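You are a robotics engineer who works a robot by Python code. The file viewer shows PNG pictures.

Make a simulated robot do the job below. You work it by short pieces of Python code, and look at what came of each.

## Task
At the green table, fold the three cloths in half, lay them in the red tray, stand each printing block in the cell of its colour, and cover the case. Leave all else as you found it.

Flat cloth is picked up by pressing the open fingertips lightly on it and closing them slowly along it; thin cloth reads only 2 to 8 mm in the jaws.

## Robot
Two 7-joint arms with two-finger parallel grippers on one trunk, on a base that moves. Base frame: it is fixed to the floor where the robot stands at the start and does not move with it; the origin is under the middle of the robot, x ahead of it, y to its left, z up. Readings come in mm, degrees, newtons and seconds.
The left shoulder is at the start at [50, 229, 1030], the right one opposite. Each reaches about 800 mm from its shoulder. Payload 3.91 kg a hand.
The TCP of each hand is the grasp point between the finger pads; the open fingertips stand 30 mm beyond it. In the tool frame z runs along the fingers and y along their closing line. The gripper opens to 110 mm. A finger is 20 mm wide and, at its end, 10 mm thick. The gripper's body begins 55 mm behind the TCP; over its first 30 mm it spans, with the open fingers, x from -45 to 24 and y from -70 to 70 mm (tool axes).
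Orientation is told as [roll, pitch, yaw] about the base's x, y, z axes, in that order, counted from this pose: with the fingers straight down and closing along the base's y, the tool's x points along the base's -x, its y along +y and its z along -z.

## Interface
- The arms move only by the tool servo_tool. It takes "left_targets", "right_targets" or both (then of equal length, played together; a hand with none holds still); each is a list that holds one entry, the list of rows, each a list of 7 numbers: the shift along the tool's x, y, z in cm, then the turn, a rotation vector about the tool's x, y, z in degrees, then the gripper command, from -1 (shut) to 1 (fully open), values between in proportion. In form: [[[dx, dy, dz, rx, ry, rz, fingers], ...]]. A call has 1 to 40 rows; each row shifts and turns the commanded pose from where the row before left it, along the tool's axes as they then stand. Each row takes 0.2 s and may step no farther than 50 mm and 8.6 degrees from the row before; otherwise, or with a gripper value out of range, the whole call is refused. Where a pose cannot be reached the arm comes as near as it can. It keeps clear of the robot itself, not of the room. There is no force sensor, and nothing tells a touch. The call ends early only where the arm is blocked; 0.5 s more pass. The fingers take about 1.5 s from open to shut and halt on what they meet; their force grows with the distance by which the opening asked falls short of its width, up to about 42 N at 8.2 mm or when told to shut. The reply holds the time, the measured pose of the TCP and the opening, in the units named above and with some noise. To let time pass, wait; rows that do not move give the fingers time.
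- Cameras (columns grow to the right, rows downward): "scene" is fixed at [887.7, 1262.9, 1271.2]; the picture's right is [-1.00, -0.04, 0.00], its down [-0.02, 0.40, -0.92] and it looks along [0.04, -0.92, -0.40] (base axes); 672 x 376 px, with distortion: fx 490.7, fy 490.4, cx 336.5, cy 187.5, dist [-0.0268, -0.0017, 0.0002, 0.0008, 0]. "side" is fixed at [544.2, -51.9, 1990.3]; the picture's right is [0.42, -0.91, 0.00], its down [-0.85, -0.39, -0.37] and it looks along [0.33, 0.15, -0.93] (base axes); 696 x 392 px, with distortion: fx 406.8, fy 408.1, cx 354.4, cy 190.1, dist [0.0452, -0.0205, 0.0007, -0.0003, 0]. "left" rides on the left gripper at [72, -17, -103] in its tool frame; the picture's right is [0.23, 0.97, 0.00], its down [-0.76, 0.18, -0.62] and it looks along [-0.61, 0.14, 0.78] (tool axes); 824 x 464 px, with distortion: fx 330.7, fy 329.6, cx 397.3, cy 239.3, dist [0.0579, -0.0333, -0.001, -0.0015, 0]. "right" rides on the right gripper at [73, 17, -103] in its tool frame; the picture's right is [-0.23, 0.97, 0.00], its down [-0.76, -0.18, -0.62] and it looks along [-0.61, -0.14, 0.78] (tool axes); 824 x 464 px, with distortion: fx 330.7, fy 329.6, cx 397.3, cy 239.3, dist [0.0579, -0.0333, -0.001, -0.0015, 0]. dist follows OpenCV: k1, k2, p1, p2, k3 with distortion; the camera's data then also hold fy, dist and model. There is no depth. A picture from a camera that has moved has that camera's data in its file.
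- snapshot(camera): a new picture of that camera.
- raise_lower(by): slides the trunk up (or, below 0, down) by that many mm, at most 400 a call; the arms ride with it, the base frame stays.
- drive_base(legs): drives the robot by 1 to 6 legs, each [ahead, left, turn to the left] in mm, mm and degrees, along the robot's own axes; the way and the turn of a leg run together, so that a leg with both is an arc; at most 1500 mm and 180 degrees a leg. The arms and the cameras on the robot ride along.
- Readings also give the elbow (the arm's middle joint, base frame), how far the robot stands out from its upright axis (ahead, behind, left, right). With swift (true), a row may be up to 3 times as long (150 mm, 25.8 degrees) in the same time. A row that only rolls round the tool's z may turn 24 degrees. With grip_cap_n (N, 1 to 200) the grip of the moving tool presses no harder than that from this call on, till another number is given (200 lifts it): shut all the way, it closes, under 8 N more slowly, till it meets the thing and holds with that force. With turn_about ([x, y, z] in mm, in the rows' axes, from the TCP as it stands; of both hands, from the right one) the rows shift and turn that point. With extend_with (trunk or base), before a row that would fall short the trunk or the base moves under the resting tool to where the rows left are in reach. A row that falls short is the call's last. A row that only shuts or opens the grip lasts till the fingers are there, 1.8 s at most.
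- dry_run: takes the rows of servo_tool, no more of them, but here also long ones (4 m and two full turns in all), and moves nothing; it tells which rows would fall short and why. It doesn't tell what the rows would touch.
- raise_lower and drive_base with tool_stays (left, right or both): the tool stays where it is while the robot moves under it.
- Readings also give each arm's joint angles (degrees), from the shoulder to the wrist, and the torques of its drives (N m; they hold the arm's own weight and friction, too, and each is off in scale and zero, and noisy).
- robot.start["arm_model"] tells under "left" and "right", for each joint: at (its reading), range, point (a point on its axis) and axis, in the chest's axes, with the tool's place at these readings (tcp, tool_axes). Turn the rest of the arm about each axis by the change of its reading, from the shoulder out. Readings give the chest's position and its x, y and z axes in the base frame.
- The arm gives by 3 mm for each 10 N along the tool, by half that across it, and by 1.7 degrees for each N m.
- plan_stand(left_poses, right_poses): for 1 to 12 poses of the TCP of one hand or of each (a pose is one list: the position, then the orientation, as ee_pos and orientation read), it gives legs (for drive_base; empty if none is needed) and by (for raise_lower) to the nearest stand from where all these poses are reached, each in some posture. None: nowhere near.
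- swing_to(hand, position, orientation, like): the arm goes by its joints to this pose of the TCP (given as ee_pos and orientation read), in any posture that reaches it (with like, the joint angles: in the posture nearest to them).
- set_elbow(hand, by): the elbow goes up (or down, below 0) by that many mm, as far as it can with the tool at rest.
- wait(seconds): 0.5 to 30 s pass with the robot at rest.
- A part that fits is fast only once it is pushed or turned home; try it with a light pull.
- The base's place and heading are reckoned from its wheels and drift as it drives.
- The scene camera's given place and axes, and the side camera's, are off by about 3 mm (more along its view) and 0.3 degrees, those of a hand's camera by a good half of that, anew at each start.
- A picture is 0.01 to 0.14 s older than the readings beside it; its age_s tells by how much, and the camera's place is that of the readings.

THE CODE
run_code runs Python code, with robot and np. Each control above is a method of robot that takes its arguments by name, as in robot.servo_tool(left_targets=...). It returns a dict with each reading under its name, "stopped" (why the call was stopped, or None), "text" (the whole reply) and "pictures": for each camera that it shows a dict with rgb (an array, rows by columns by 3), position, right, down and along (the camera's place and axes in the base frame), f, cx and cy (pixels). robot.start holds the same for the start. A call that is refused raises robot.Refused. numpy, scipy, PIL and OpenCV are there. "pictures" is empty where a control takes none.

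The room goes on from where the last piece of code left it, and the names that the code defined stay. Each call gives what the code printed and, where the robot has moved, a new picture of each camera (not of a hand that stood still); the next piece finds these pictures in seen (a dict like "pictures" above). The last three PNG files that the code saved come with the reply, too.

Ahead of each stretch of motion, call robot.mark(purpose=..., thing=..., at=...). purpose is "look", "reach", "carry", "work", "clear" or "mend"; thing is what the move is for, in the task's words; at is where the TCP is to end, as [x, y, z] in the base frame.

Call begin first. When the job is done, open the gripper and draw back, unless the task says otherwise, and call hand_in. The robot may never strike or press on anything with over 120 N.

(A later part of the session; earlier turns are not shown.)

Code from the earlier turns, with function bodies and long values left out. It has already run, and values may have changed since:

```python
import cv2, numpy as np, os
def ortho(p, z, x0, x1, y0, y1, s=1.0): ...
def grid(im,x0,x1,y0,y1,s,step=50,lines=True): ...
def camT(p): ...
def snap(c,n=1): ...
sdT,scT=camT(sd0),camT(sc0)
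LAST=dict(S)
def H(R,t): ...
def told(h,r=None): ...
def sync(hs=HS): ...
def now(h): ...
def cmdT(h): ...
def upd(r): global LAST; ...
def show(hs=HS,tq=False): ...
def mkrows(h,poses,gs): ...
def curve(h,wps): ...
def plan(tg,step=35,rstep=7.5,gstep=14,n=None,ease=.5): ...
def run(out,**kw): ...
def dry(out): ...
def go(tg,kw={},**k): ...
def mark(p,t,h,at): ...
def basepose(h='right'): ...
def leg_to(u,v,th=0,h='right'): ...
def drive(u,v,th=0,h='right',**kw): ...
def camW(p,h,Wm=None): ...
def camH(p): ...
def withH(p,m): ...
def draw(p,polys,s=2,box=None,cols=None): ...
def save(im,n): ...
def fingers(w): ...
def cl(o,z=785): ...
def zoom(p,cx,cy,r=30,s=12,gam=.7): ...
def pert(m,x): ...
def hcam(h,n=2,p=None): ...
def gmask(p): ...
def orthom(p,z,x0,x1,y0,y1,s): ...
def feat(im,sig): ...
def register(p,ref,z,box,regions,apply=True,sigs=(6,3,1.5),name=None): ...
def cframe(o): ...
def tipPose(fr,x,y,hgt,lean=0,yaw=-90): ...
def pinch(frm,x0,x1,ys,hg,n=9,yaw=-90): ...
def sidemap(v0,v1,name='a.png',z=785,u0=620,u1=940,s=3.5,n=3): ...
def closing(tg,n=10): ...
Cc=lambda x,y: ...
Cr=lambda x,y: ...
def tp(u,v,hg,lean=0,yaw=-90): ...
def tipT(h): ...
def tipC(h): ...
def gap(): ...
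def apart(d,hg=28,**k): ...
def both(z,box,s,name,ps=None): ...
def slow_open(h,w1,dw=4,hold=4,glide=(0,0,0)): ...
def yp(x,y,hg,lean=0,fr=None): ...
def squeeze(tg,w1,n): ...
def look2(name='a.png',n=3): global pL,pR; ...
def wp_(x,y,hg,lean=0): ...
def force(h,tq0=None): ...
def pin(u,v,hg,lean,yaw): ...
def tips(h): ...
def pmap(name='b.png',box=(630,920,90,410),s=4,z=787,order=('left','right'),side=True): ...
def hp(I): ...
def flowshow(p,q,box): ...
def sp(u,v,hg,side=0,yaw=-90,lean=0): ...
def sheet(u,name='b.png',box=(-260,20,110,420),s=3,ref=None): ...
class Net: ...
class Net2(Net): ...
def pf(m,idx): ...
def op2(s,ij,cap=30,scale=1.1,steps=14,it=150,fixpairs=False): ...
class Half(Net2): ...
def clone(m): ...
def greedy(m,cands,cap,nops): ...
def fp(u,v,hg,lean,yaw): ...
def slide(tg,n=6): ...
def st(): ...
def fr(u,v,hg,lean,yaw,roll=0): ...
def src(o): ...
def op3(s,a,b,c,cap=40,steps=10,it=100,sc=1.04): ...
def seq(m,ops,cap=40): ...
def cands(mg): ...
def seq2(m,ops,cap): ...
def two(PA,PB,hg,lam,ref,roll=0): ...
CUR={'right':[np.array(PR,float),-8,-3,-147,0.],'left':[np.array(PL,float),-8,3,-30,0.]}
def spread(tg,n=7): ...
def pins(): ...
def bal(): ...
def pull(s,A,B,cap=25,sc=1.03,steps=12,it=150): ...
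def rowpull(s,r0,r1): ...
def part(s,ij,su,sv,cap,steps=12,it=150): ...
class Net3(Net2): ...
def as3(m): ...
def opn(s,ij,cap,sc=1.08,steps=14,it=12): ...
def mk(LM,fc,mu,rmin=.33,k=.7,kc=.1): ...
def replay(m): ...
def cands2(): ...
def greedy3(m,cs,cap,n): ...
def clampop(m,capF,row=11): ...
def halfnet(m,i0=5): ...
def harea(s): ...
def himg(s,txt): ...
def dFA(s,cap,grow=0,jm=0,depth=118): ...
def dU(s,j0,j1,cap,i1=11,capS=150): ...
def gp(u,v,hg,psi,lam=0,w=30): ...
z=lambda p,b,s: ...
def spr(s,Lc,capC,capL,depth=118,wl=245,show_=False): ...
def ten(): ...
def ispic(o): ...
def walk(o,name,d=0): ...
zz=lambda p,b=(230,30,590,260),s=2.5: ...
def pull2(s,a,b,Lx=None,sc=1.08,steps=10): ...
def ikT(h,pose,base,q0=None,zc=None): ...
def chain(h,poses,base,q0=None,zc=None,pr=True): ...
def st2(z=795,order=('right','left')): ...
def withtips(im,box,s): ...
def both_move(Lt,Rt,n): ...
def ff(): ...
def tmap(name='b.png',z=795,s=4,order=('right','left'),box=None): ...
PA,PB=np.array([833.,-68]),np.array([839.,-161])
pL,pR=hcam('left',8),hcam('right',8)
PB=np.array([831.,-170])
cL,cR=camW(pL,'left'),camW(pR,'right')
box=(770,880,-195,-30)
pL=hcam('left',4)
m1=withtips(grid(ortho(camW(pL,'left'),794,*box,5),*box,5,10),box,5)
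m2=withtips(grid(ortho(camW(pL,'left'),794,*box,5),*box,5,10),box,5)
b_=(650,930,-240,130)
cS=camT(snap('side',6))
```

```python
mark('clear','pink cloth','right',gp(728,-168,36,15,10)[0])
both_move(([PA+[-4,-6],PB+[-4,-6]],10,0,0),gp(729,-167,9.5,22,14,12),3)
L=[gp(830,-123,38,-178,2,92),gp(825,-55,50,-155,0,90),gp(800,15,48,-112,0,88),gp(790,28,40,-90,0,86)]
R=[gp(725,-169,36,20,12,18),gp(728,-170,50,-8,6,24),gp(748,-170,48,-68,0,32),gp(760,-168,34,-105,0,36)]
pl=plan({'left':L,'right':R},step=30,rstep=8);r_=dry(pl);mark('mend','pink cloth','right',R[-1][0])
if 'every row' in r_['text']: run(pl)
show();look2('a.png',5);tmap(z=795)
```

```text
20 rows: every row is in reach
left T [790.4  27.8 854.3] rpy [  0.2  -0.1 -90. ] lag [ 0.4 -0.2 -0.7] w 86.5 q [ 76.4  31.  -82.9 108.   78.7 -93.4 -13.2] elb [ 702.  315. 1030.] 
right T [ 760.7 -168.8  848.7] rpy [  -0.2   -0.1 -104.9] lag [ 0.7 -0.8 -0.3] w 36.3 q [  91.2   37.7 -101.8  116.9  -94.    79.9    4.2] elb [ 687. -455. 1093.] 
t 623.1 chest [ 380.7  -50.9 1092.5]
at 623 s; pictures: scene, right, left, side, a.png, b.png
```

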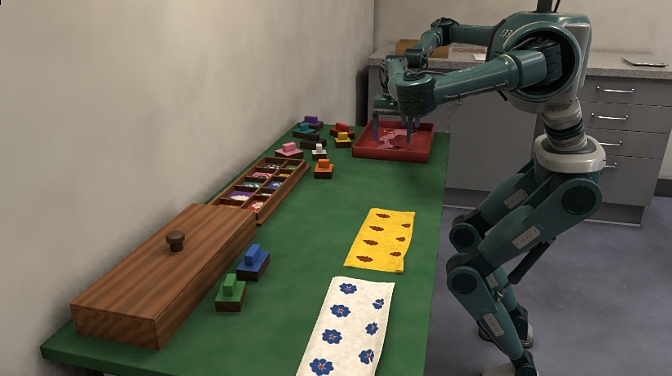

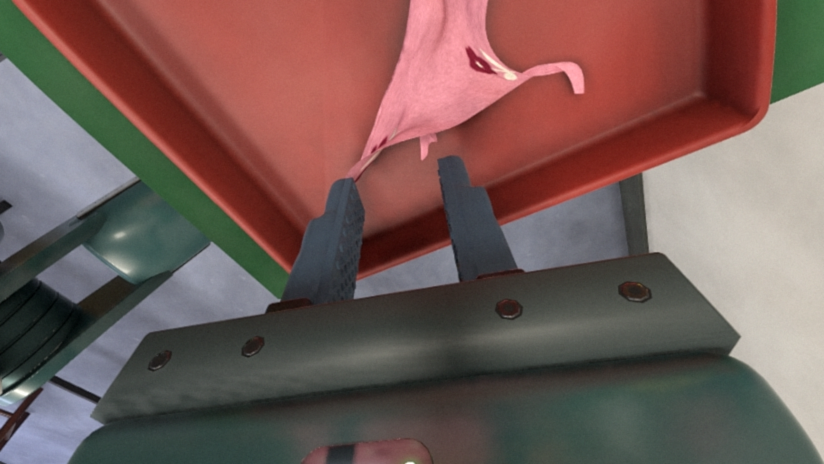

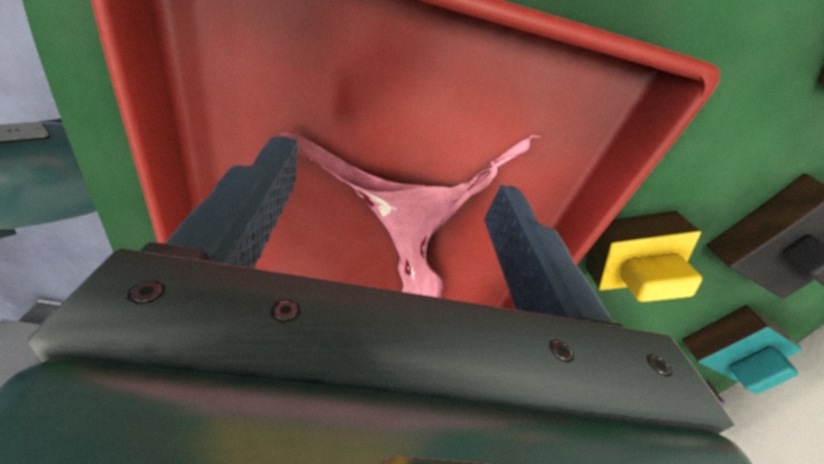

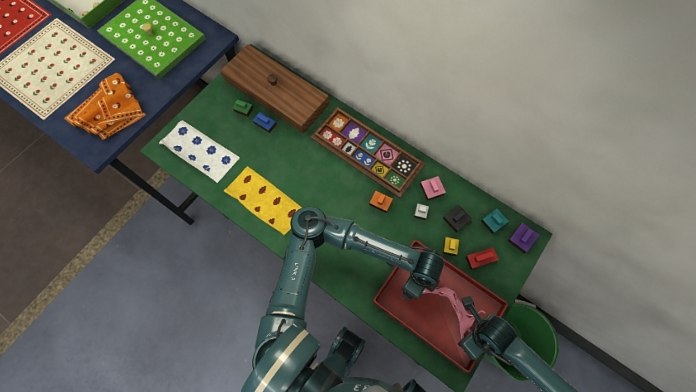

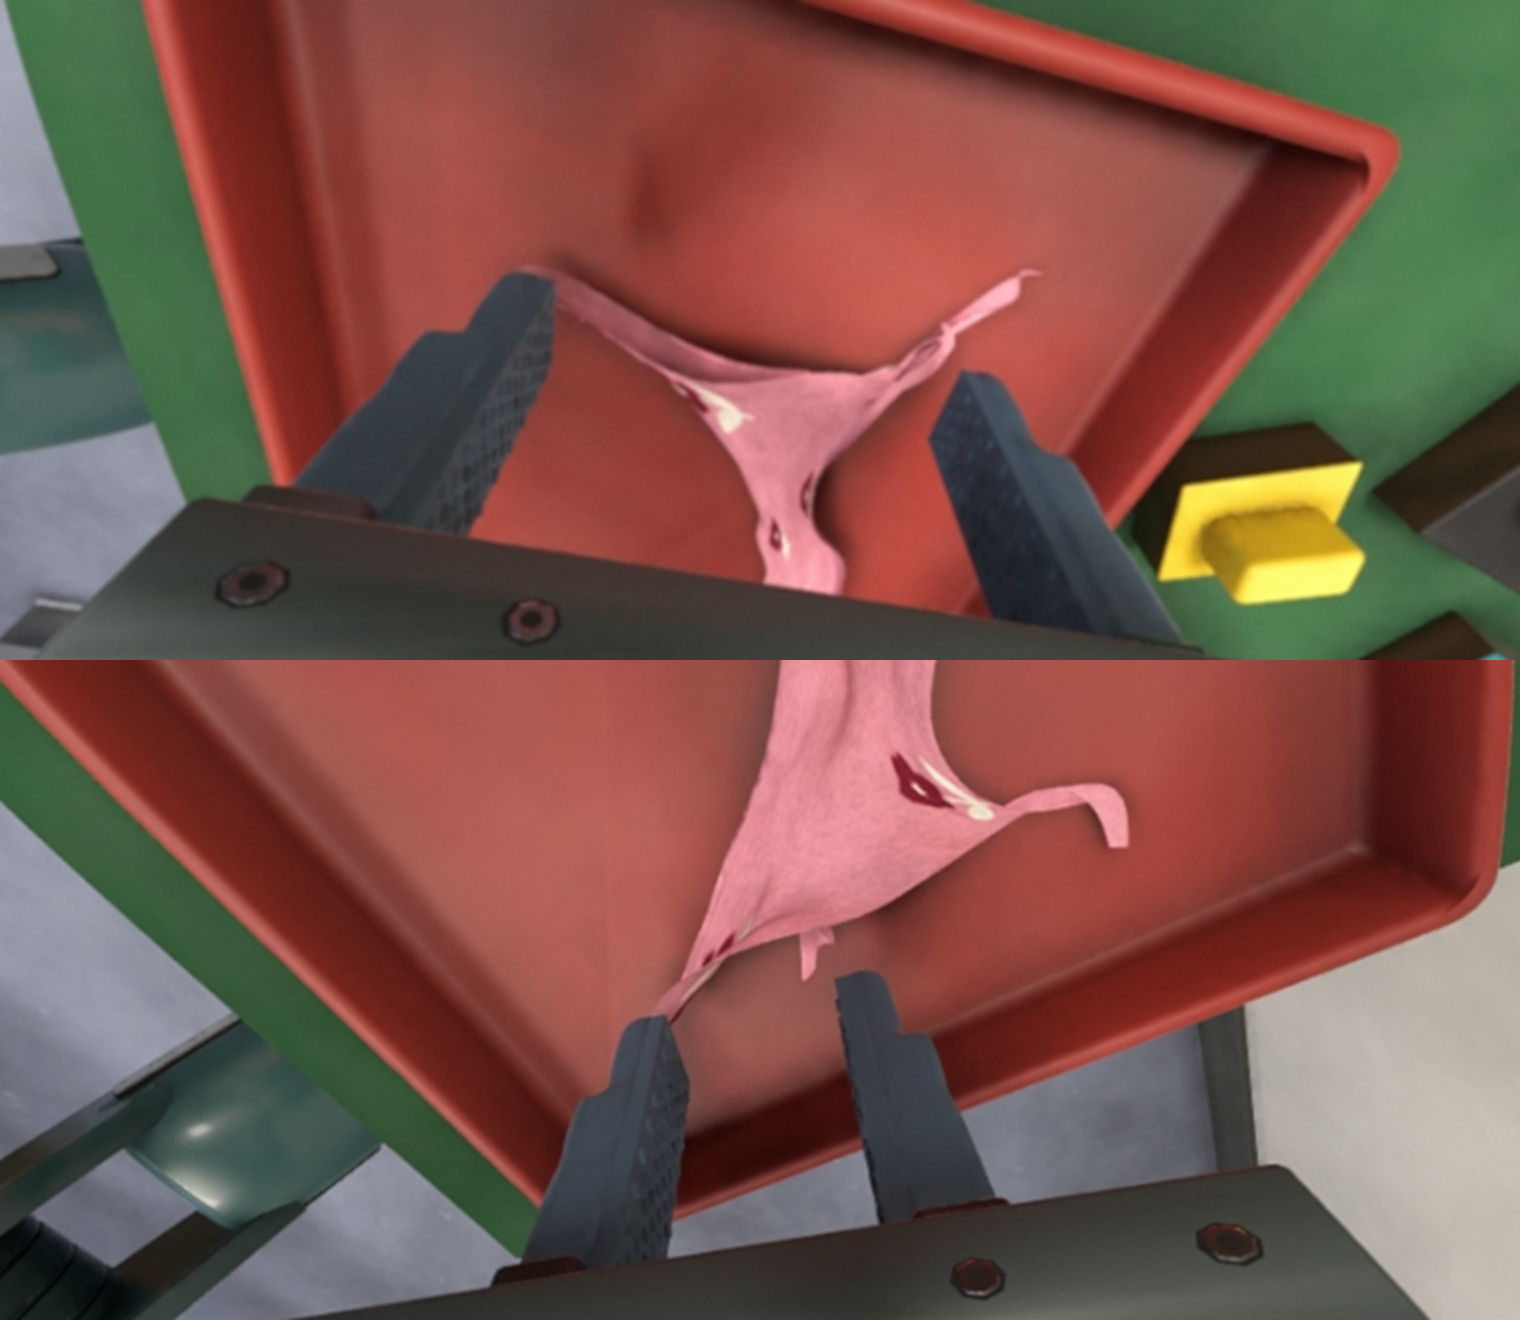

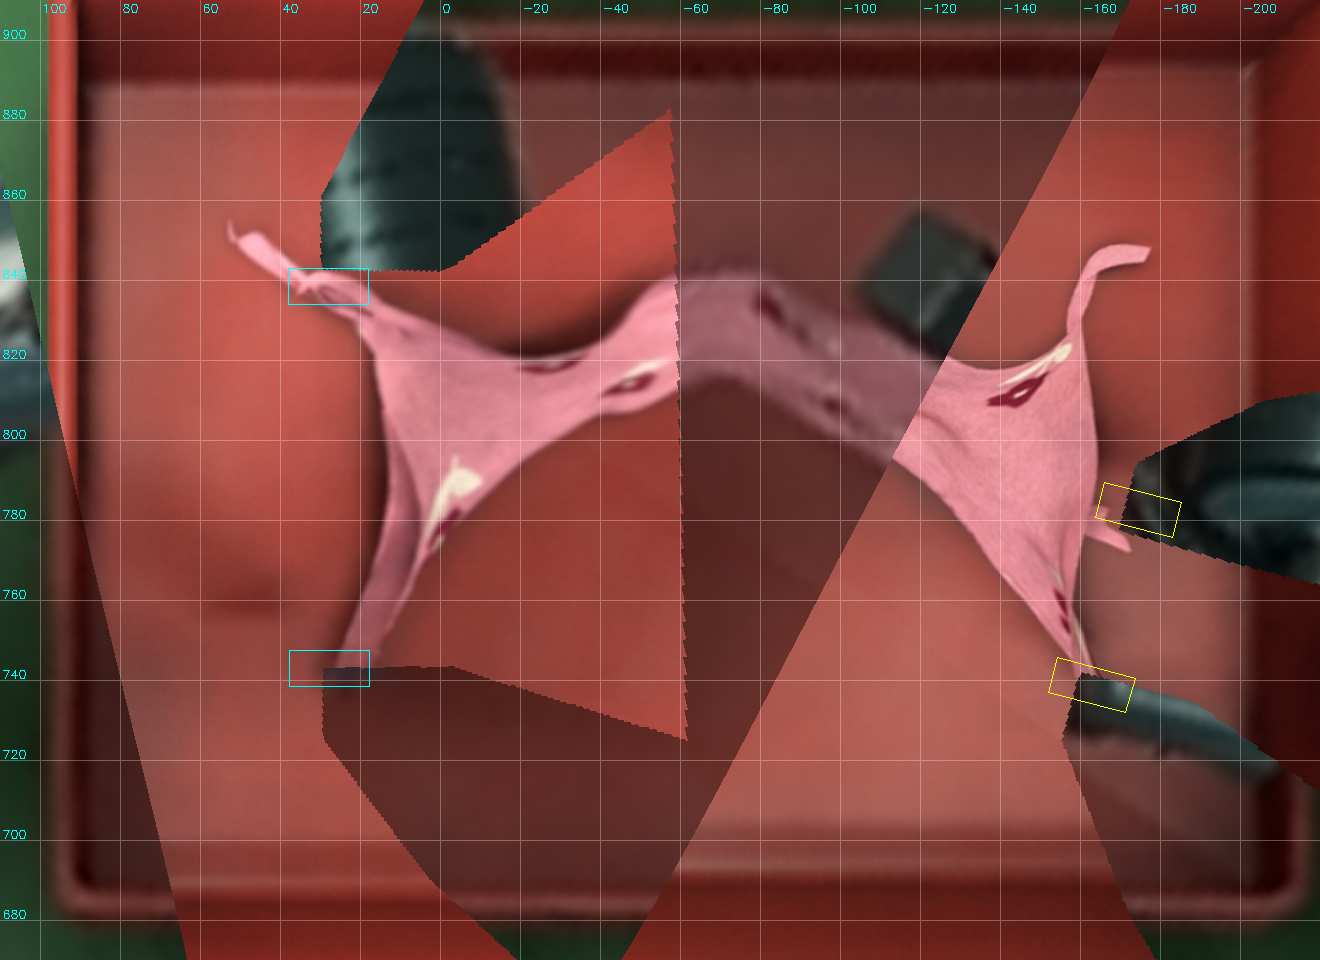

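```python
LA,LB=np.array([748.,18]),np.array([838.,28]);RA,RB=np.array([742.,-161]),np.array([777.,-171.5])
pl=plan({'left':[two(LA,LB,22,0,-90),two(LA,LB,9.5,0,-90)],'right':[two(RA,RB,22,0,-100),two(RA,RB,10,0,-100)]},step=10);dry(pl)
mark('mend','pink cloth','right',two(RA,RB,9,0,-100)[0]);run(pl)
TQL=np.array(LAST['left_joint torques']);TQR=np.array(LAST['right_joint torques'])
CUR['left']=[np.array([LA,LB]),9.5,0,-90,0];CUR['right']=[np.array([RA,RB]),10,0,-100,0]
look2('c.png',4)
spread({'left':([LA,LB],-4,0,0),'right':([RA,RB],-10,0,0)},n=3);bal();ff();look2('a.png',4)
```

```text
4 rows: every row is in reach
left +y finger higher than told to by deg 0.80 true roll 0.80 lag [-0.2 -0.3 12.5] w 82.3 82.1
right +y finger higher than told to by deg 0.20 true roll 0.20 lag [ 0.9 -0.  18.9] w 27.8 28.0
FL [-0.4  5.1 24.1] FR [-2.4 -8.  34.2] wR 27.8
at 627 s; pictures: scene, right, left, side, c.png, a.png
```

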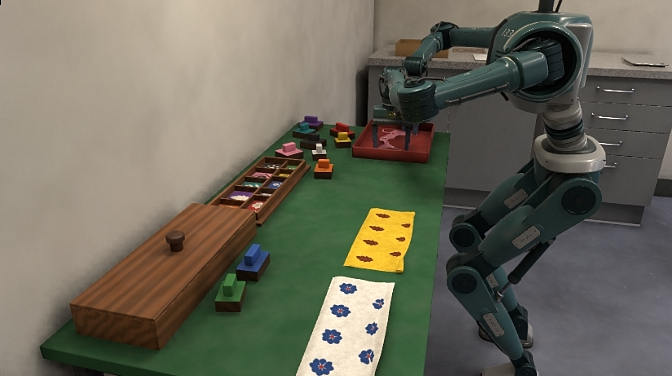

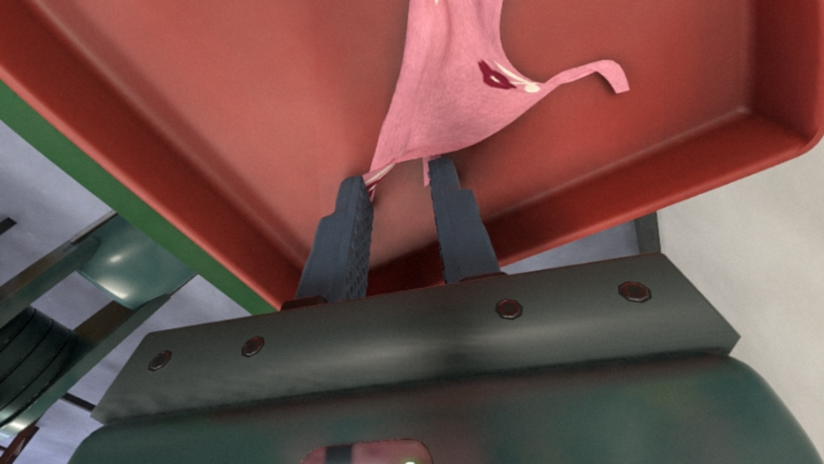

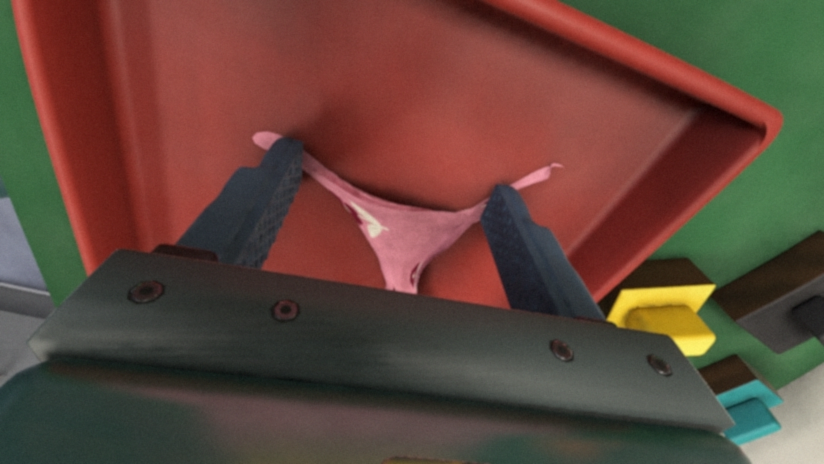

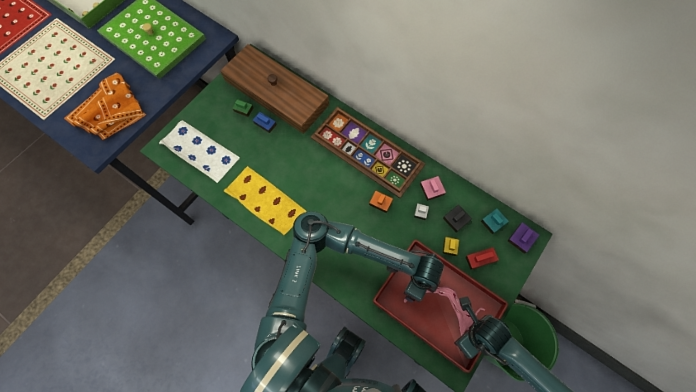

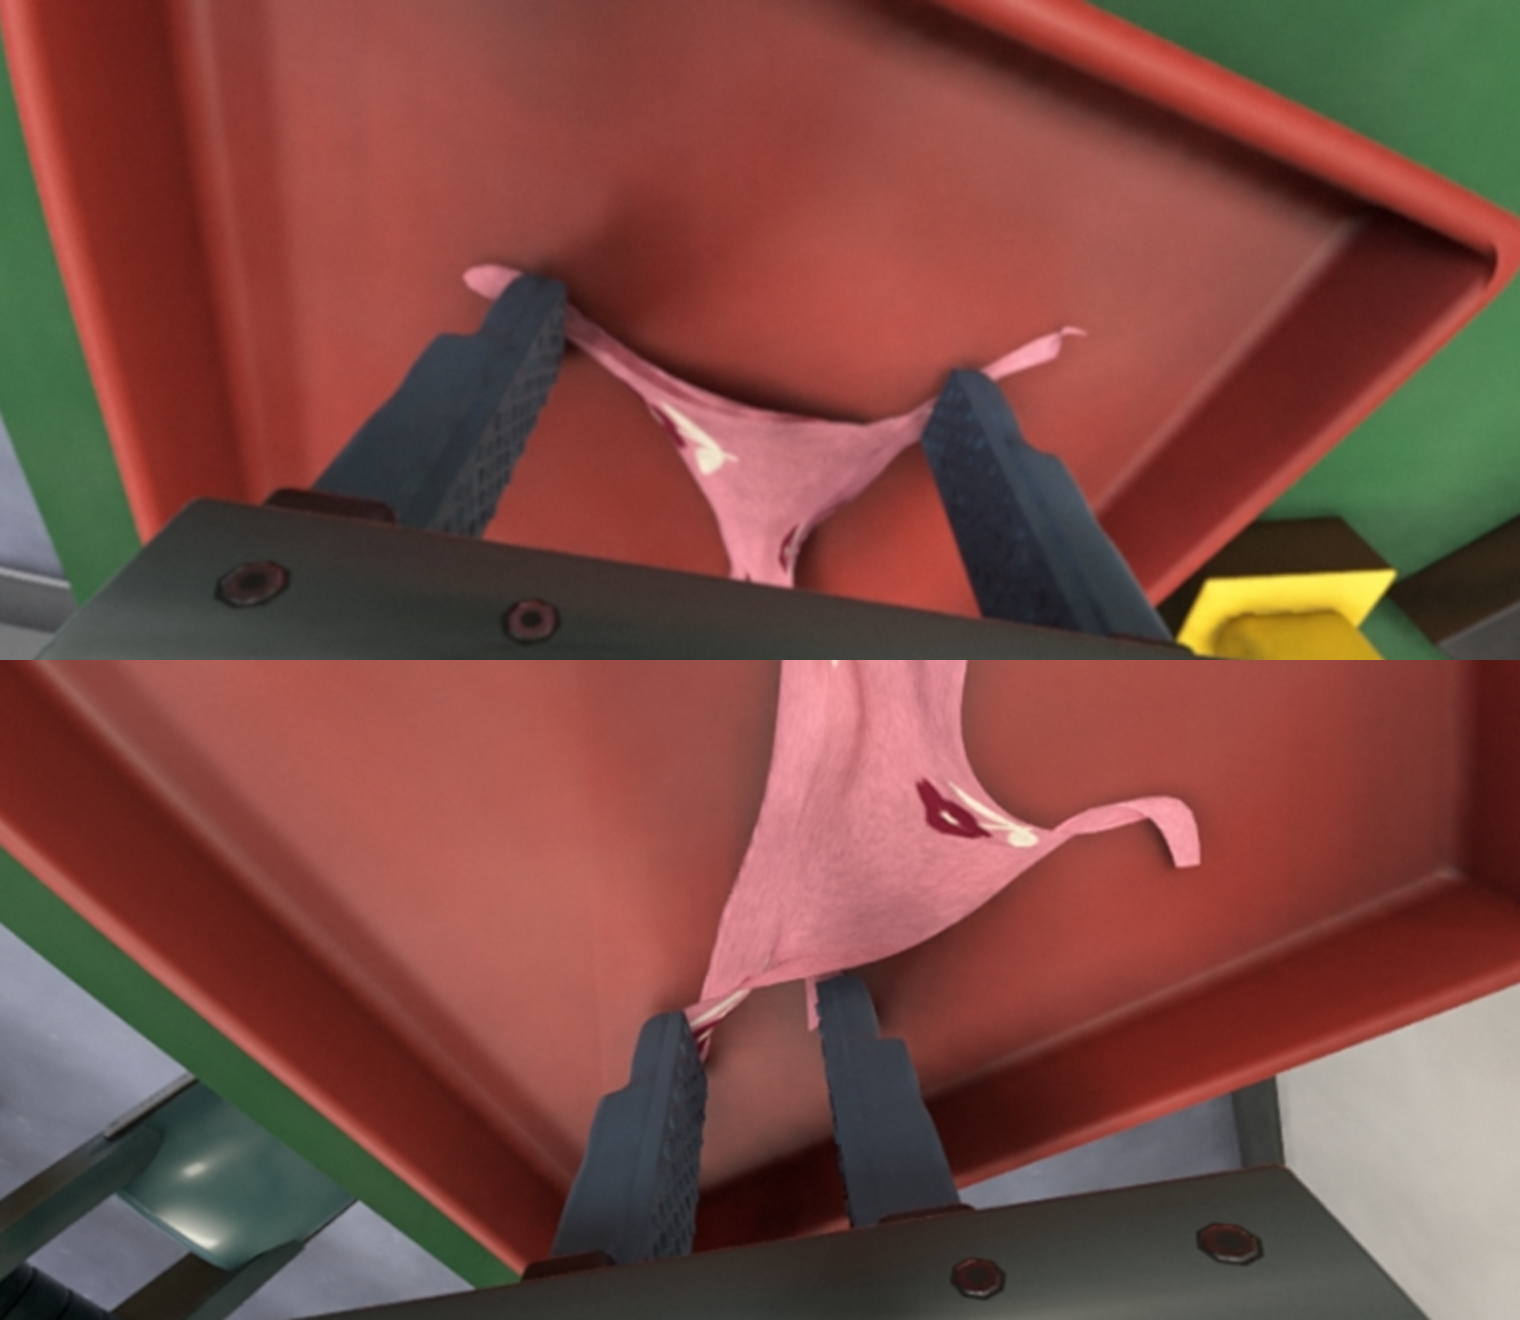

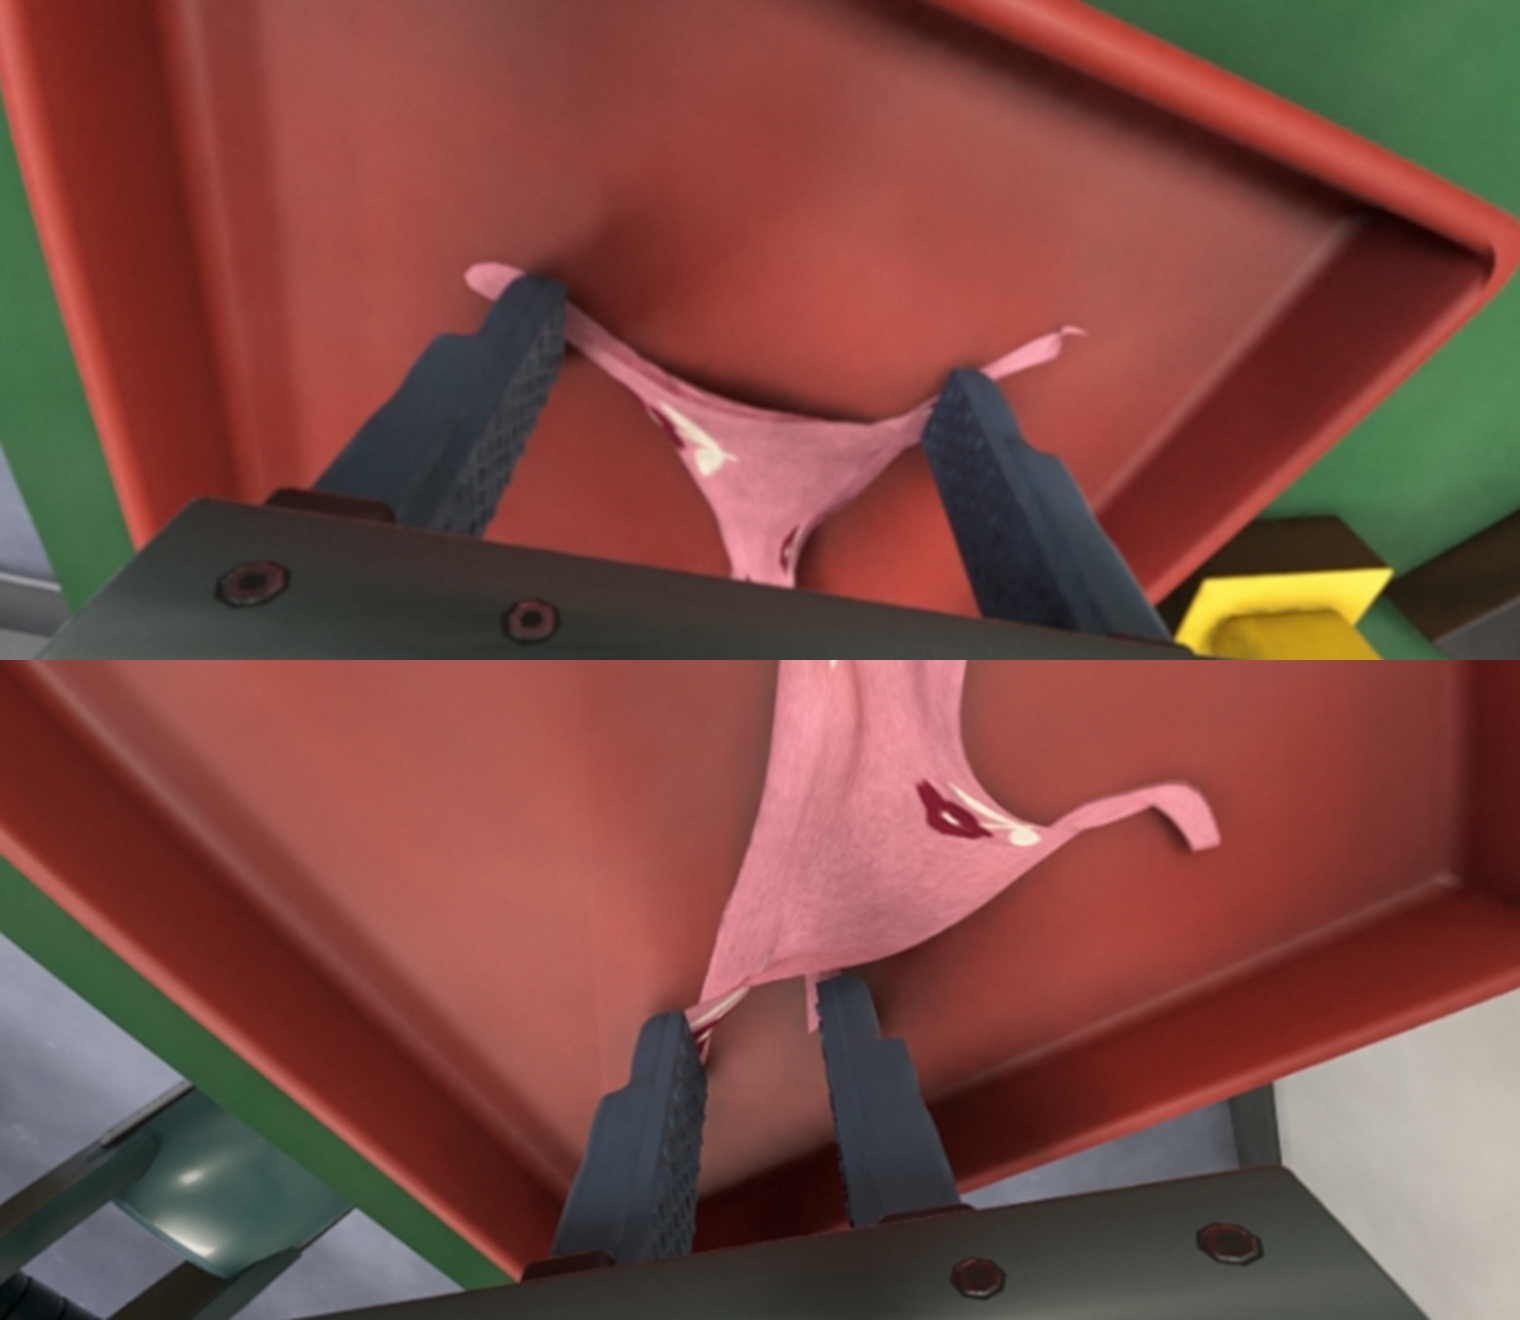

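```python
print(CUR)
look2('a.png',3)
print(ff())
```

```text
{'right': [array([[ 742. , -161. ],
       [ 777. , -171.5]]), -10, 0, np.float64(-106.69924423399362), 0], 'left': [array([[748.,  18.],
       [838.,  28.]]), -4, 0, np.float64(-83.6598082540901), 0]}
FL [-0.4  5.1 24.1] FR [-2.4 -8.  34.2] wR 27.8
None
at 630 s; pictures: a.png
```

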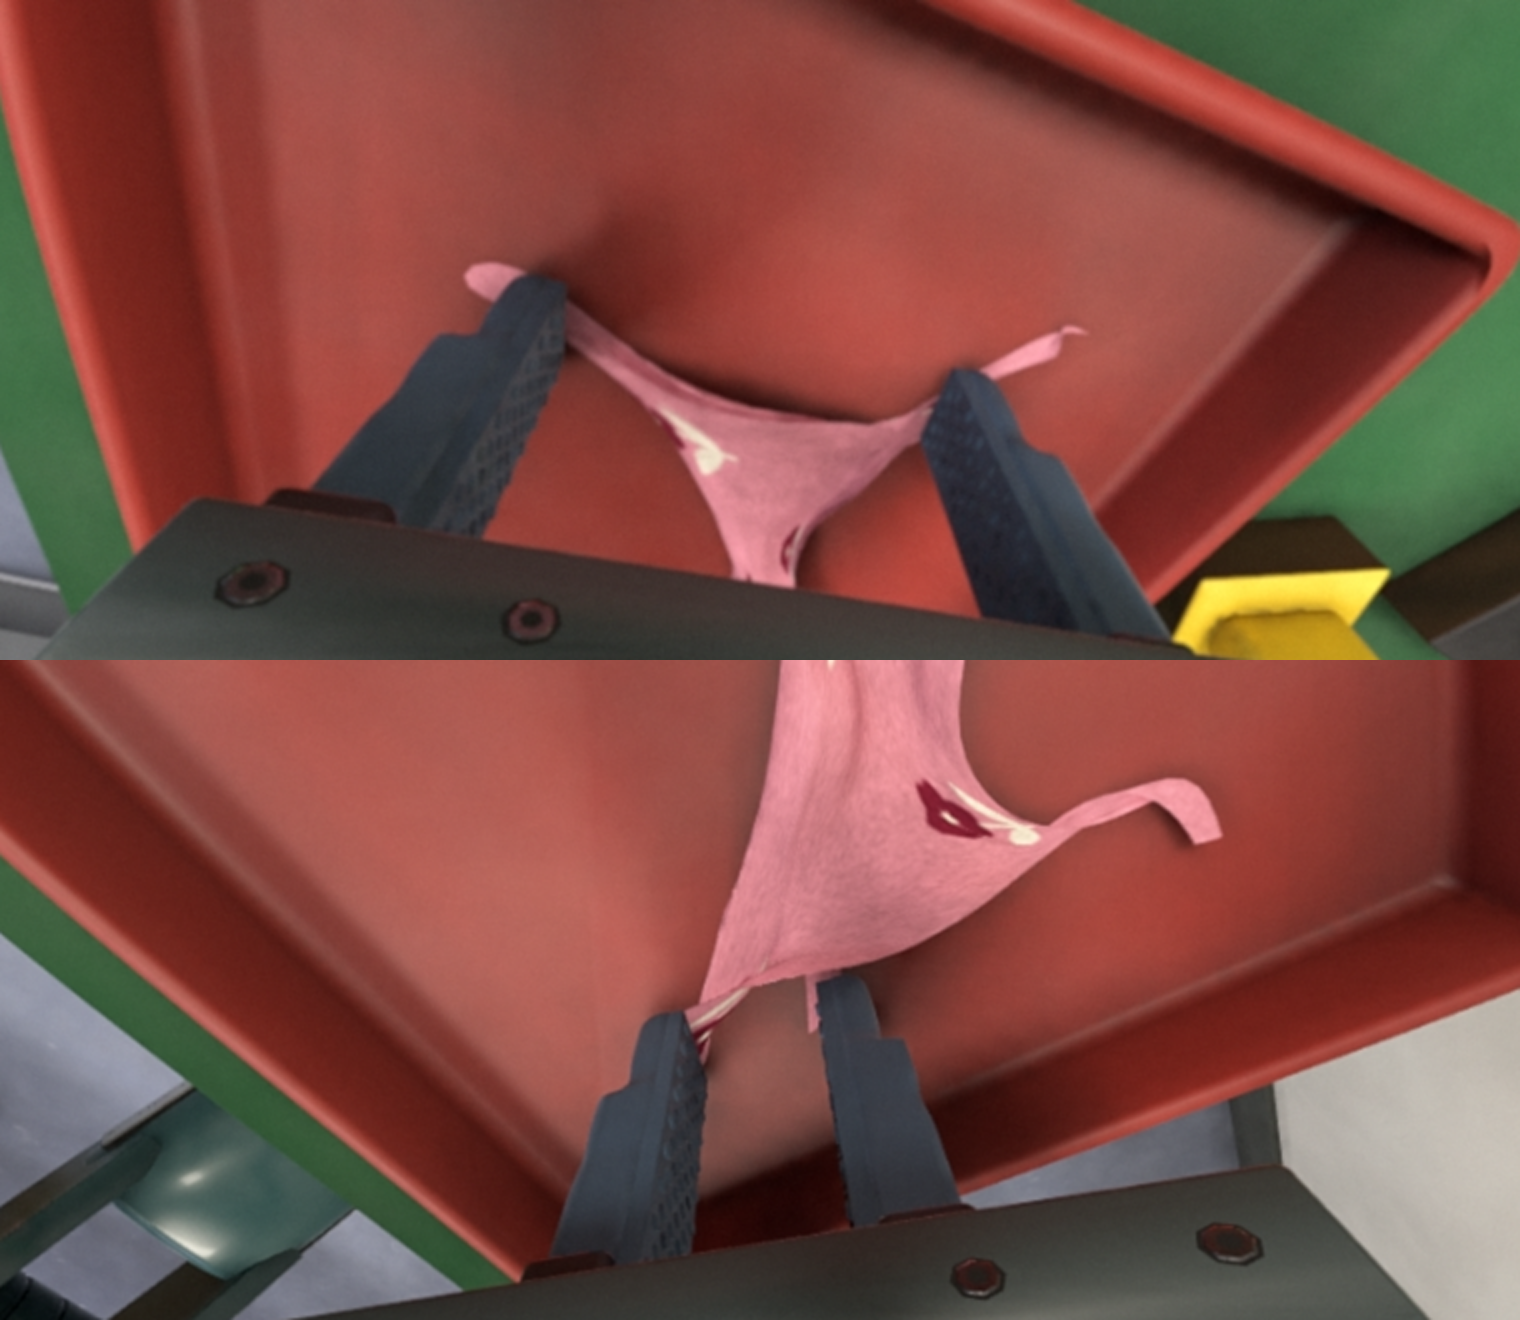

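```python
mark('mend','pink cloth: bring the slipped corner onto its partner','right',[795,-170,805])
RA=CUR['right'][0][0].copy()
spread({'right':([RA,(812,-175.5)],-10,0,0)},n=6)
ff();look2('a.png',2)
```

```text
FL [-1.4  5.8 23.9] FR [-7.  -5.1 32.5] wR 62.8
at 632 s; pictures: scene, right, side, a.png
```

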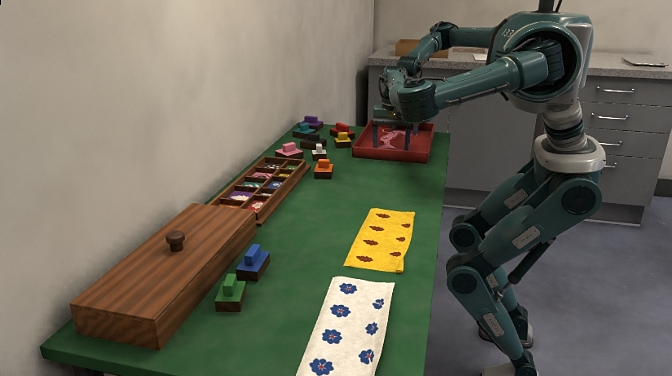

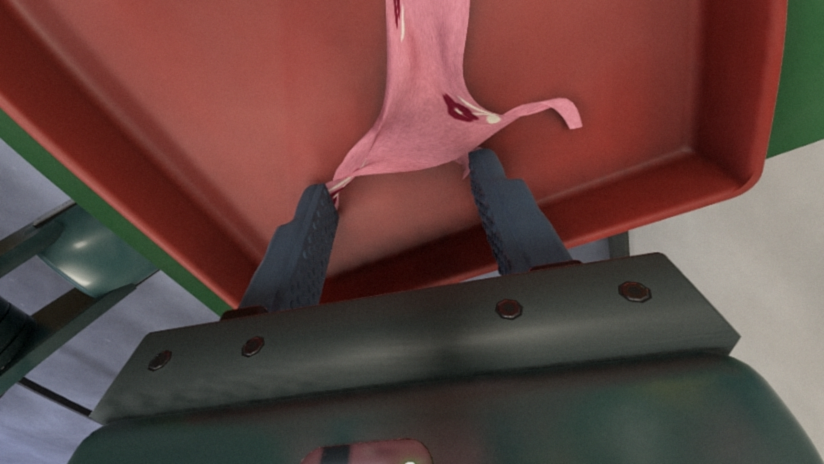

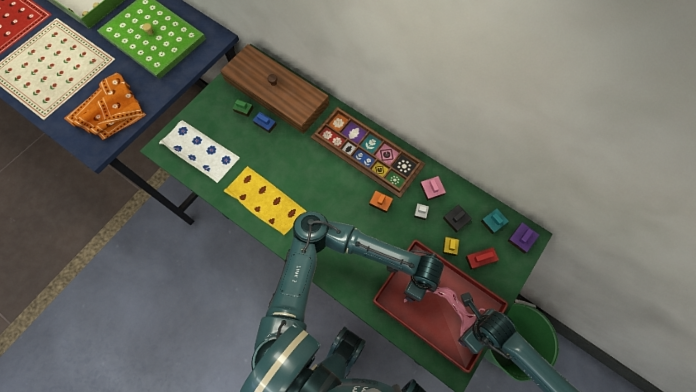

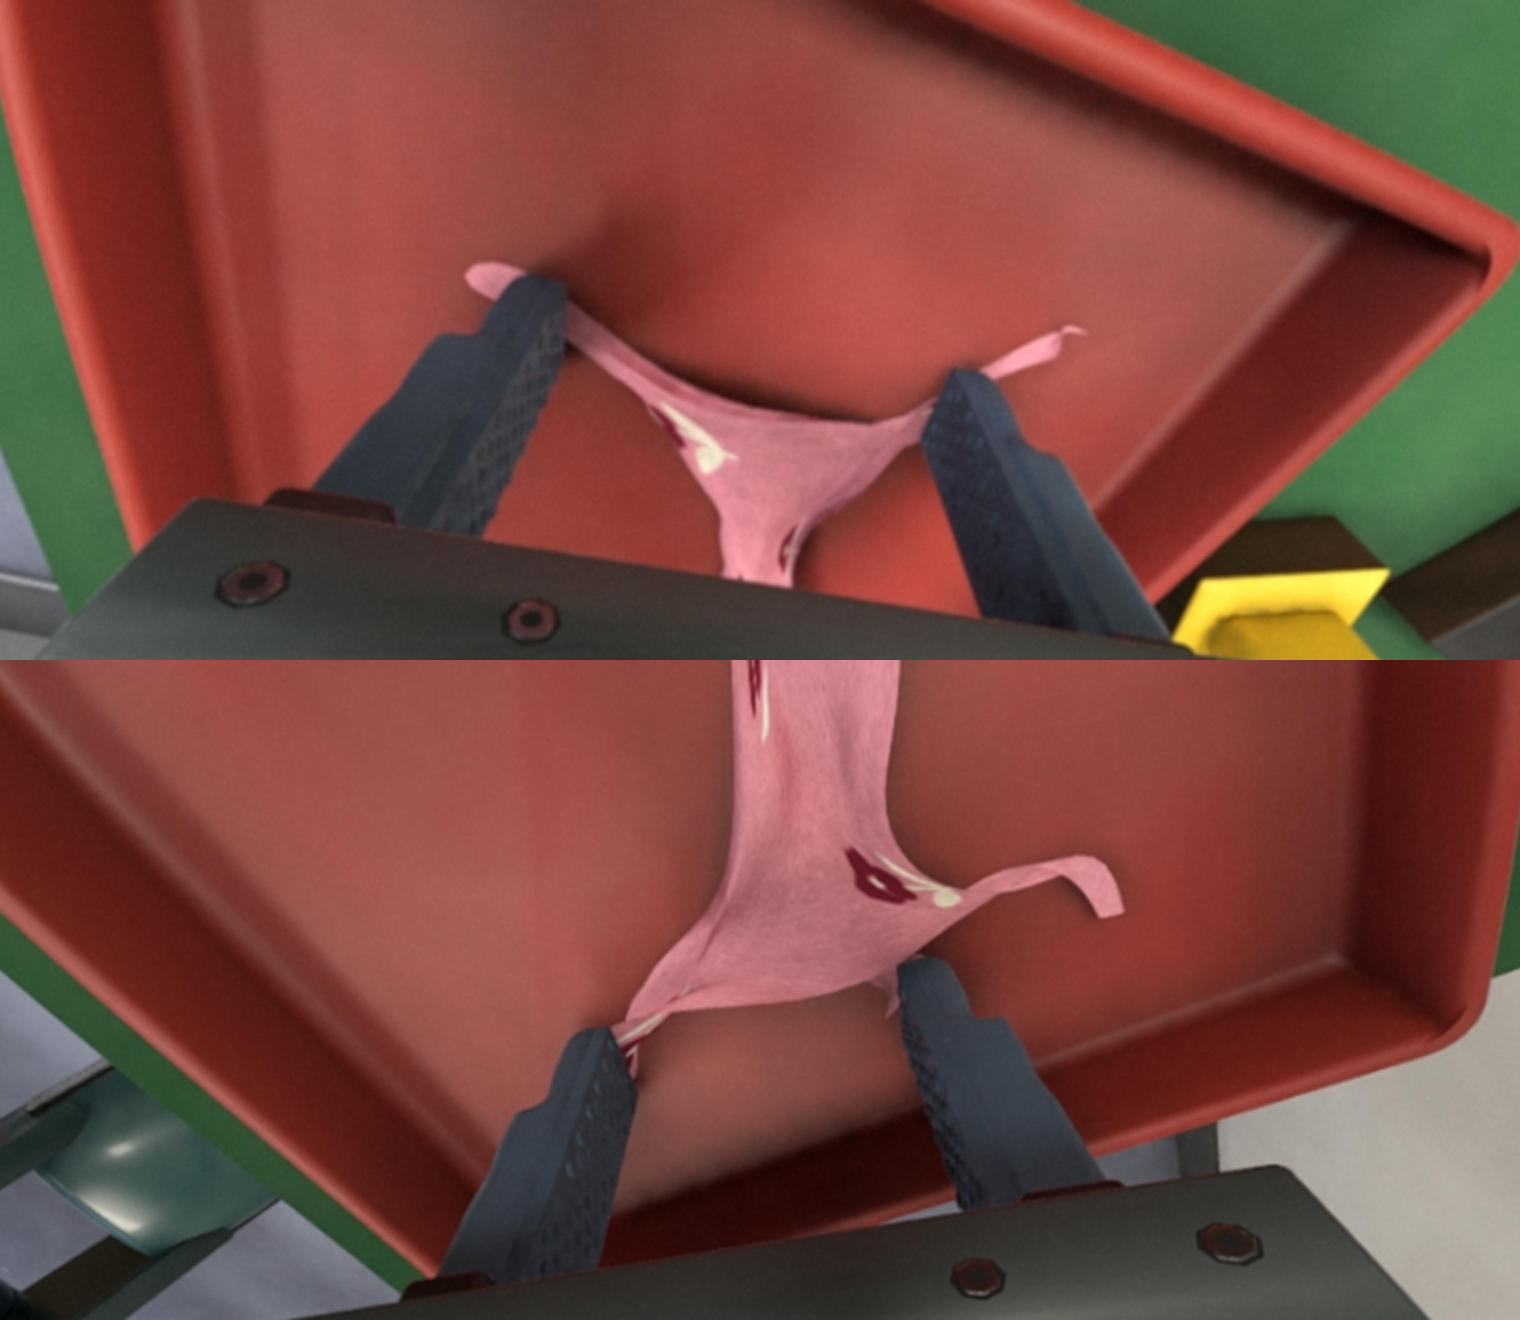

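```python
tmap('b.png',793,5);show()
```

```text
left T [793.2  23.2 823.6] rpy [  0.8  -0.1 -83.8] lag [ 0.2  0.2 12.6] w 82.3 q [ 73.   29.6 -84.6 105.2  74.4 -90.7  -8.2] elb [ 700.  309. 1013.] 
right T [ 776.9 -167.4  823.9] rpy [   0.1    0.3 -102.1] lag [-0.1  0.9 19. ] w 62.8 q [  88.    36.2 -102.8  111.7  -96.6   77.3   -1.7] elb [ 691. -448. 1079.] 
t 631.6 chest [ 376.9  -50.5 1092.4]
at 635 s; pictures: b.png
```

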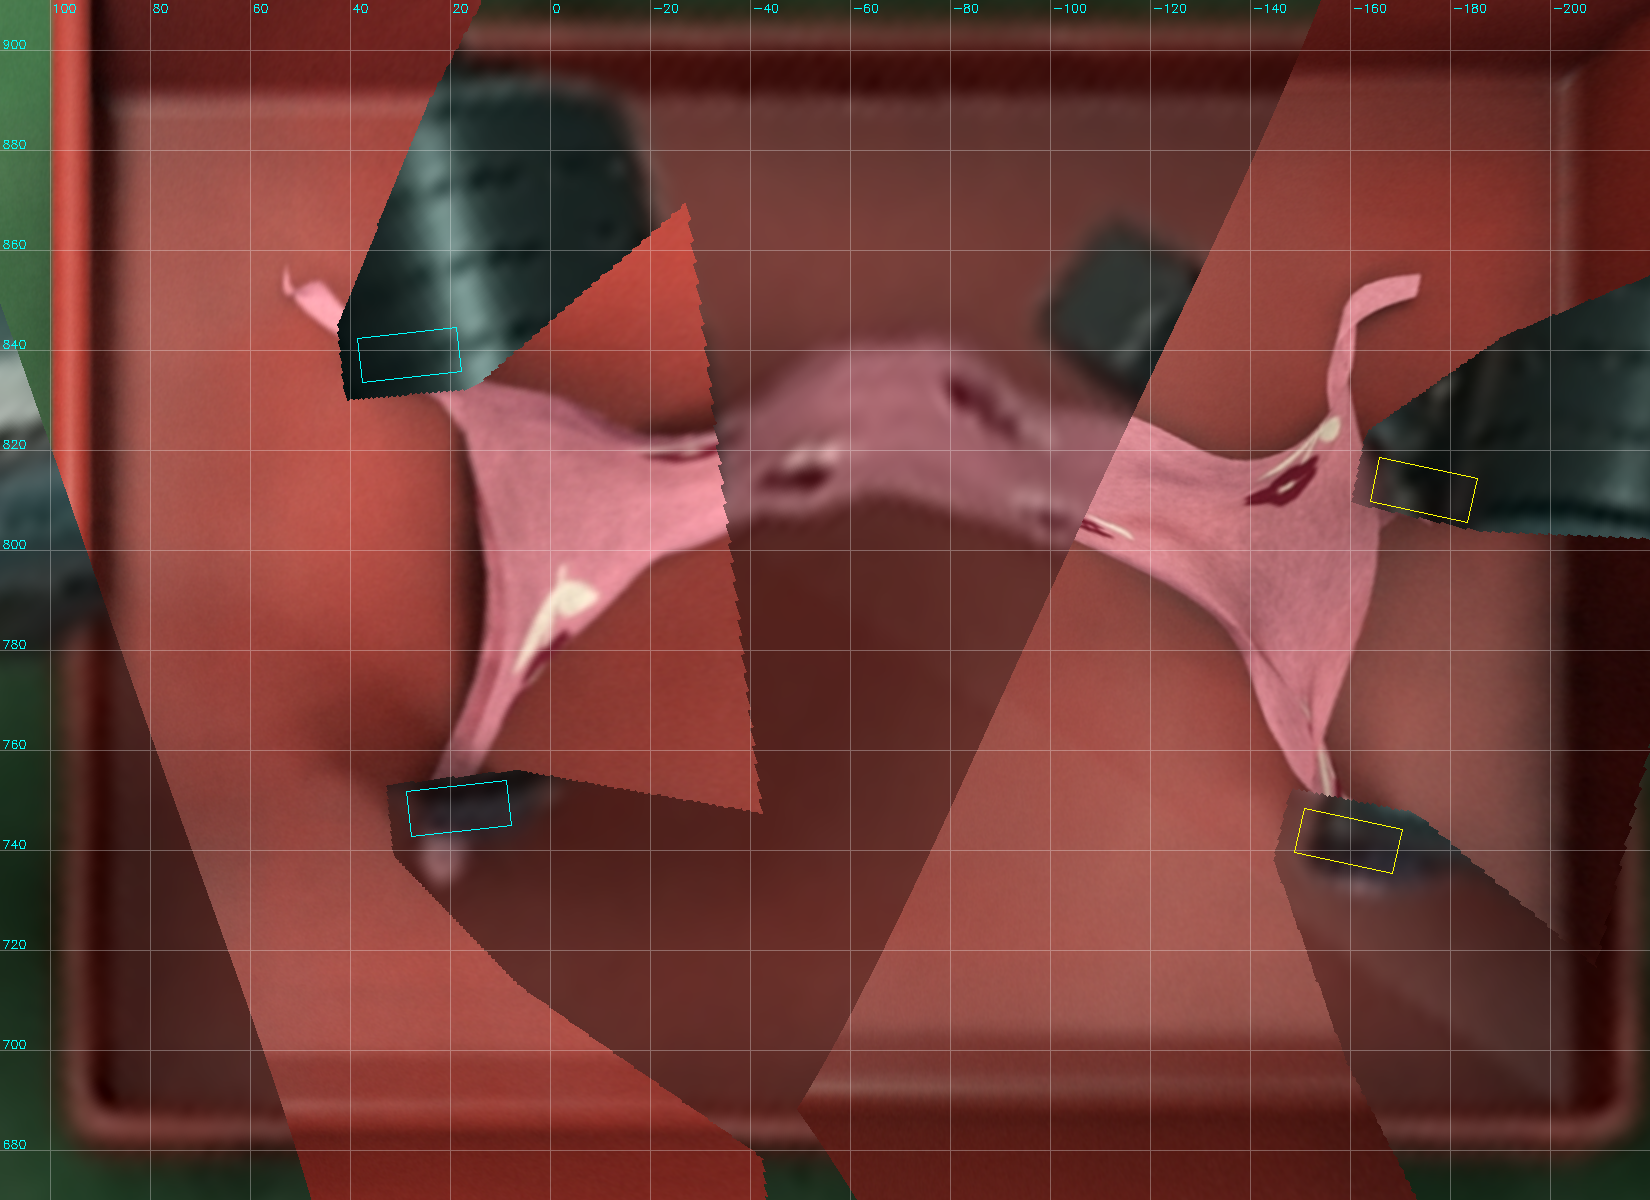

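```python
spread({'right':([(741,-164),(849,-182)],-11,0,0)},n=6)
ff();look2('a.png',2)
```

```text
FL [ 1.   3.3 21.2] FR [-15.    0.6  32.3] wR 100.7
at 637 s; pictures: scene, right, side, a.png
```

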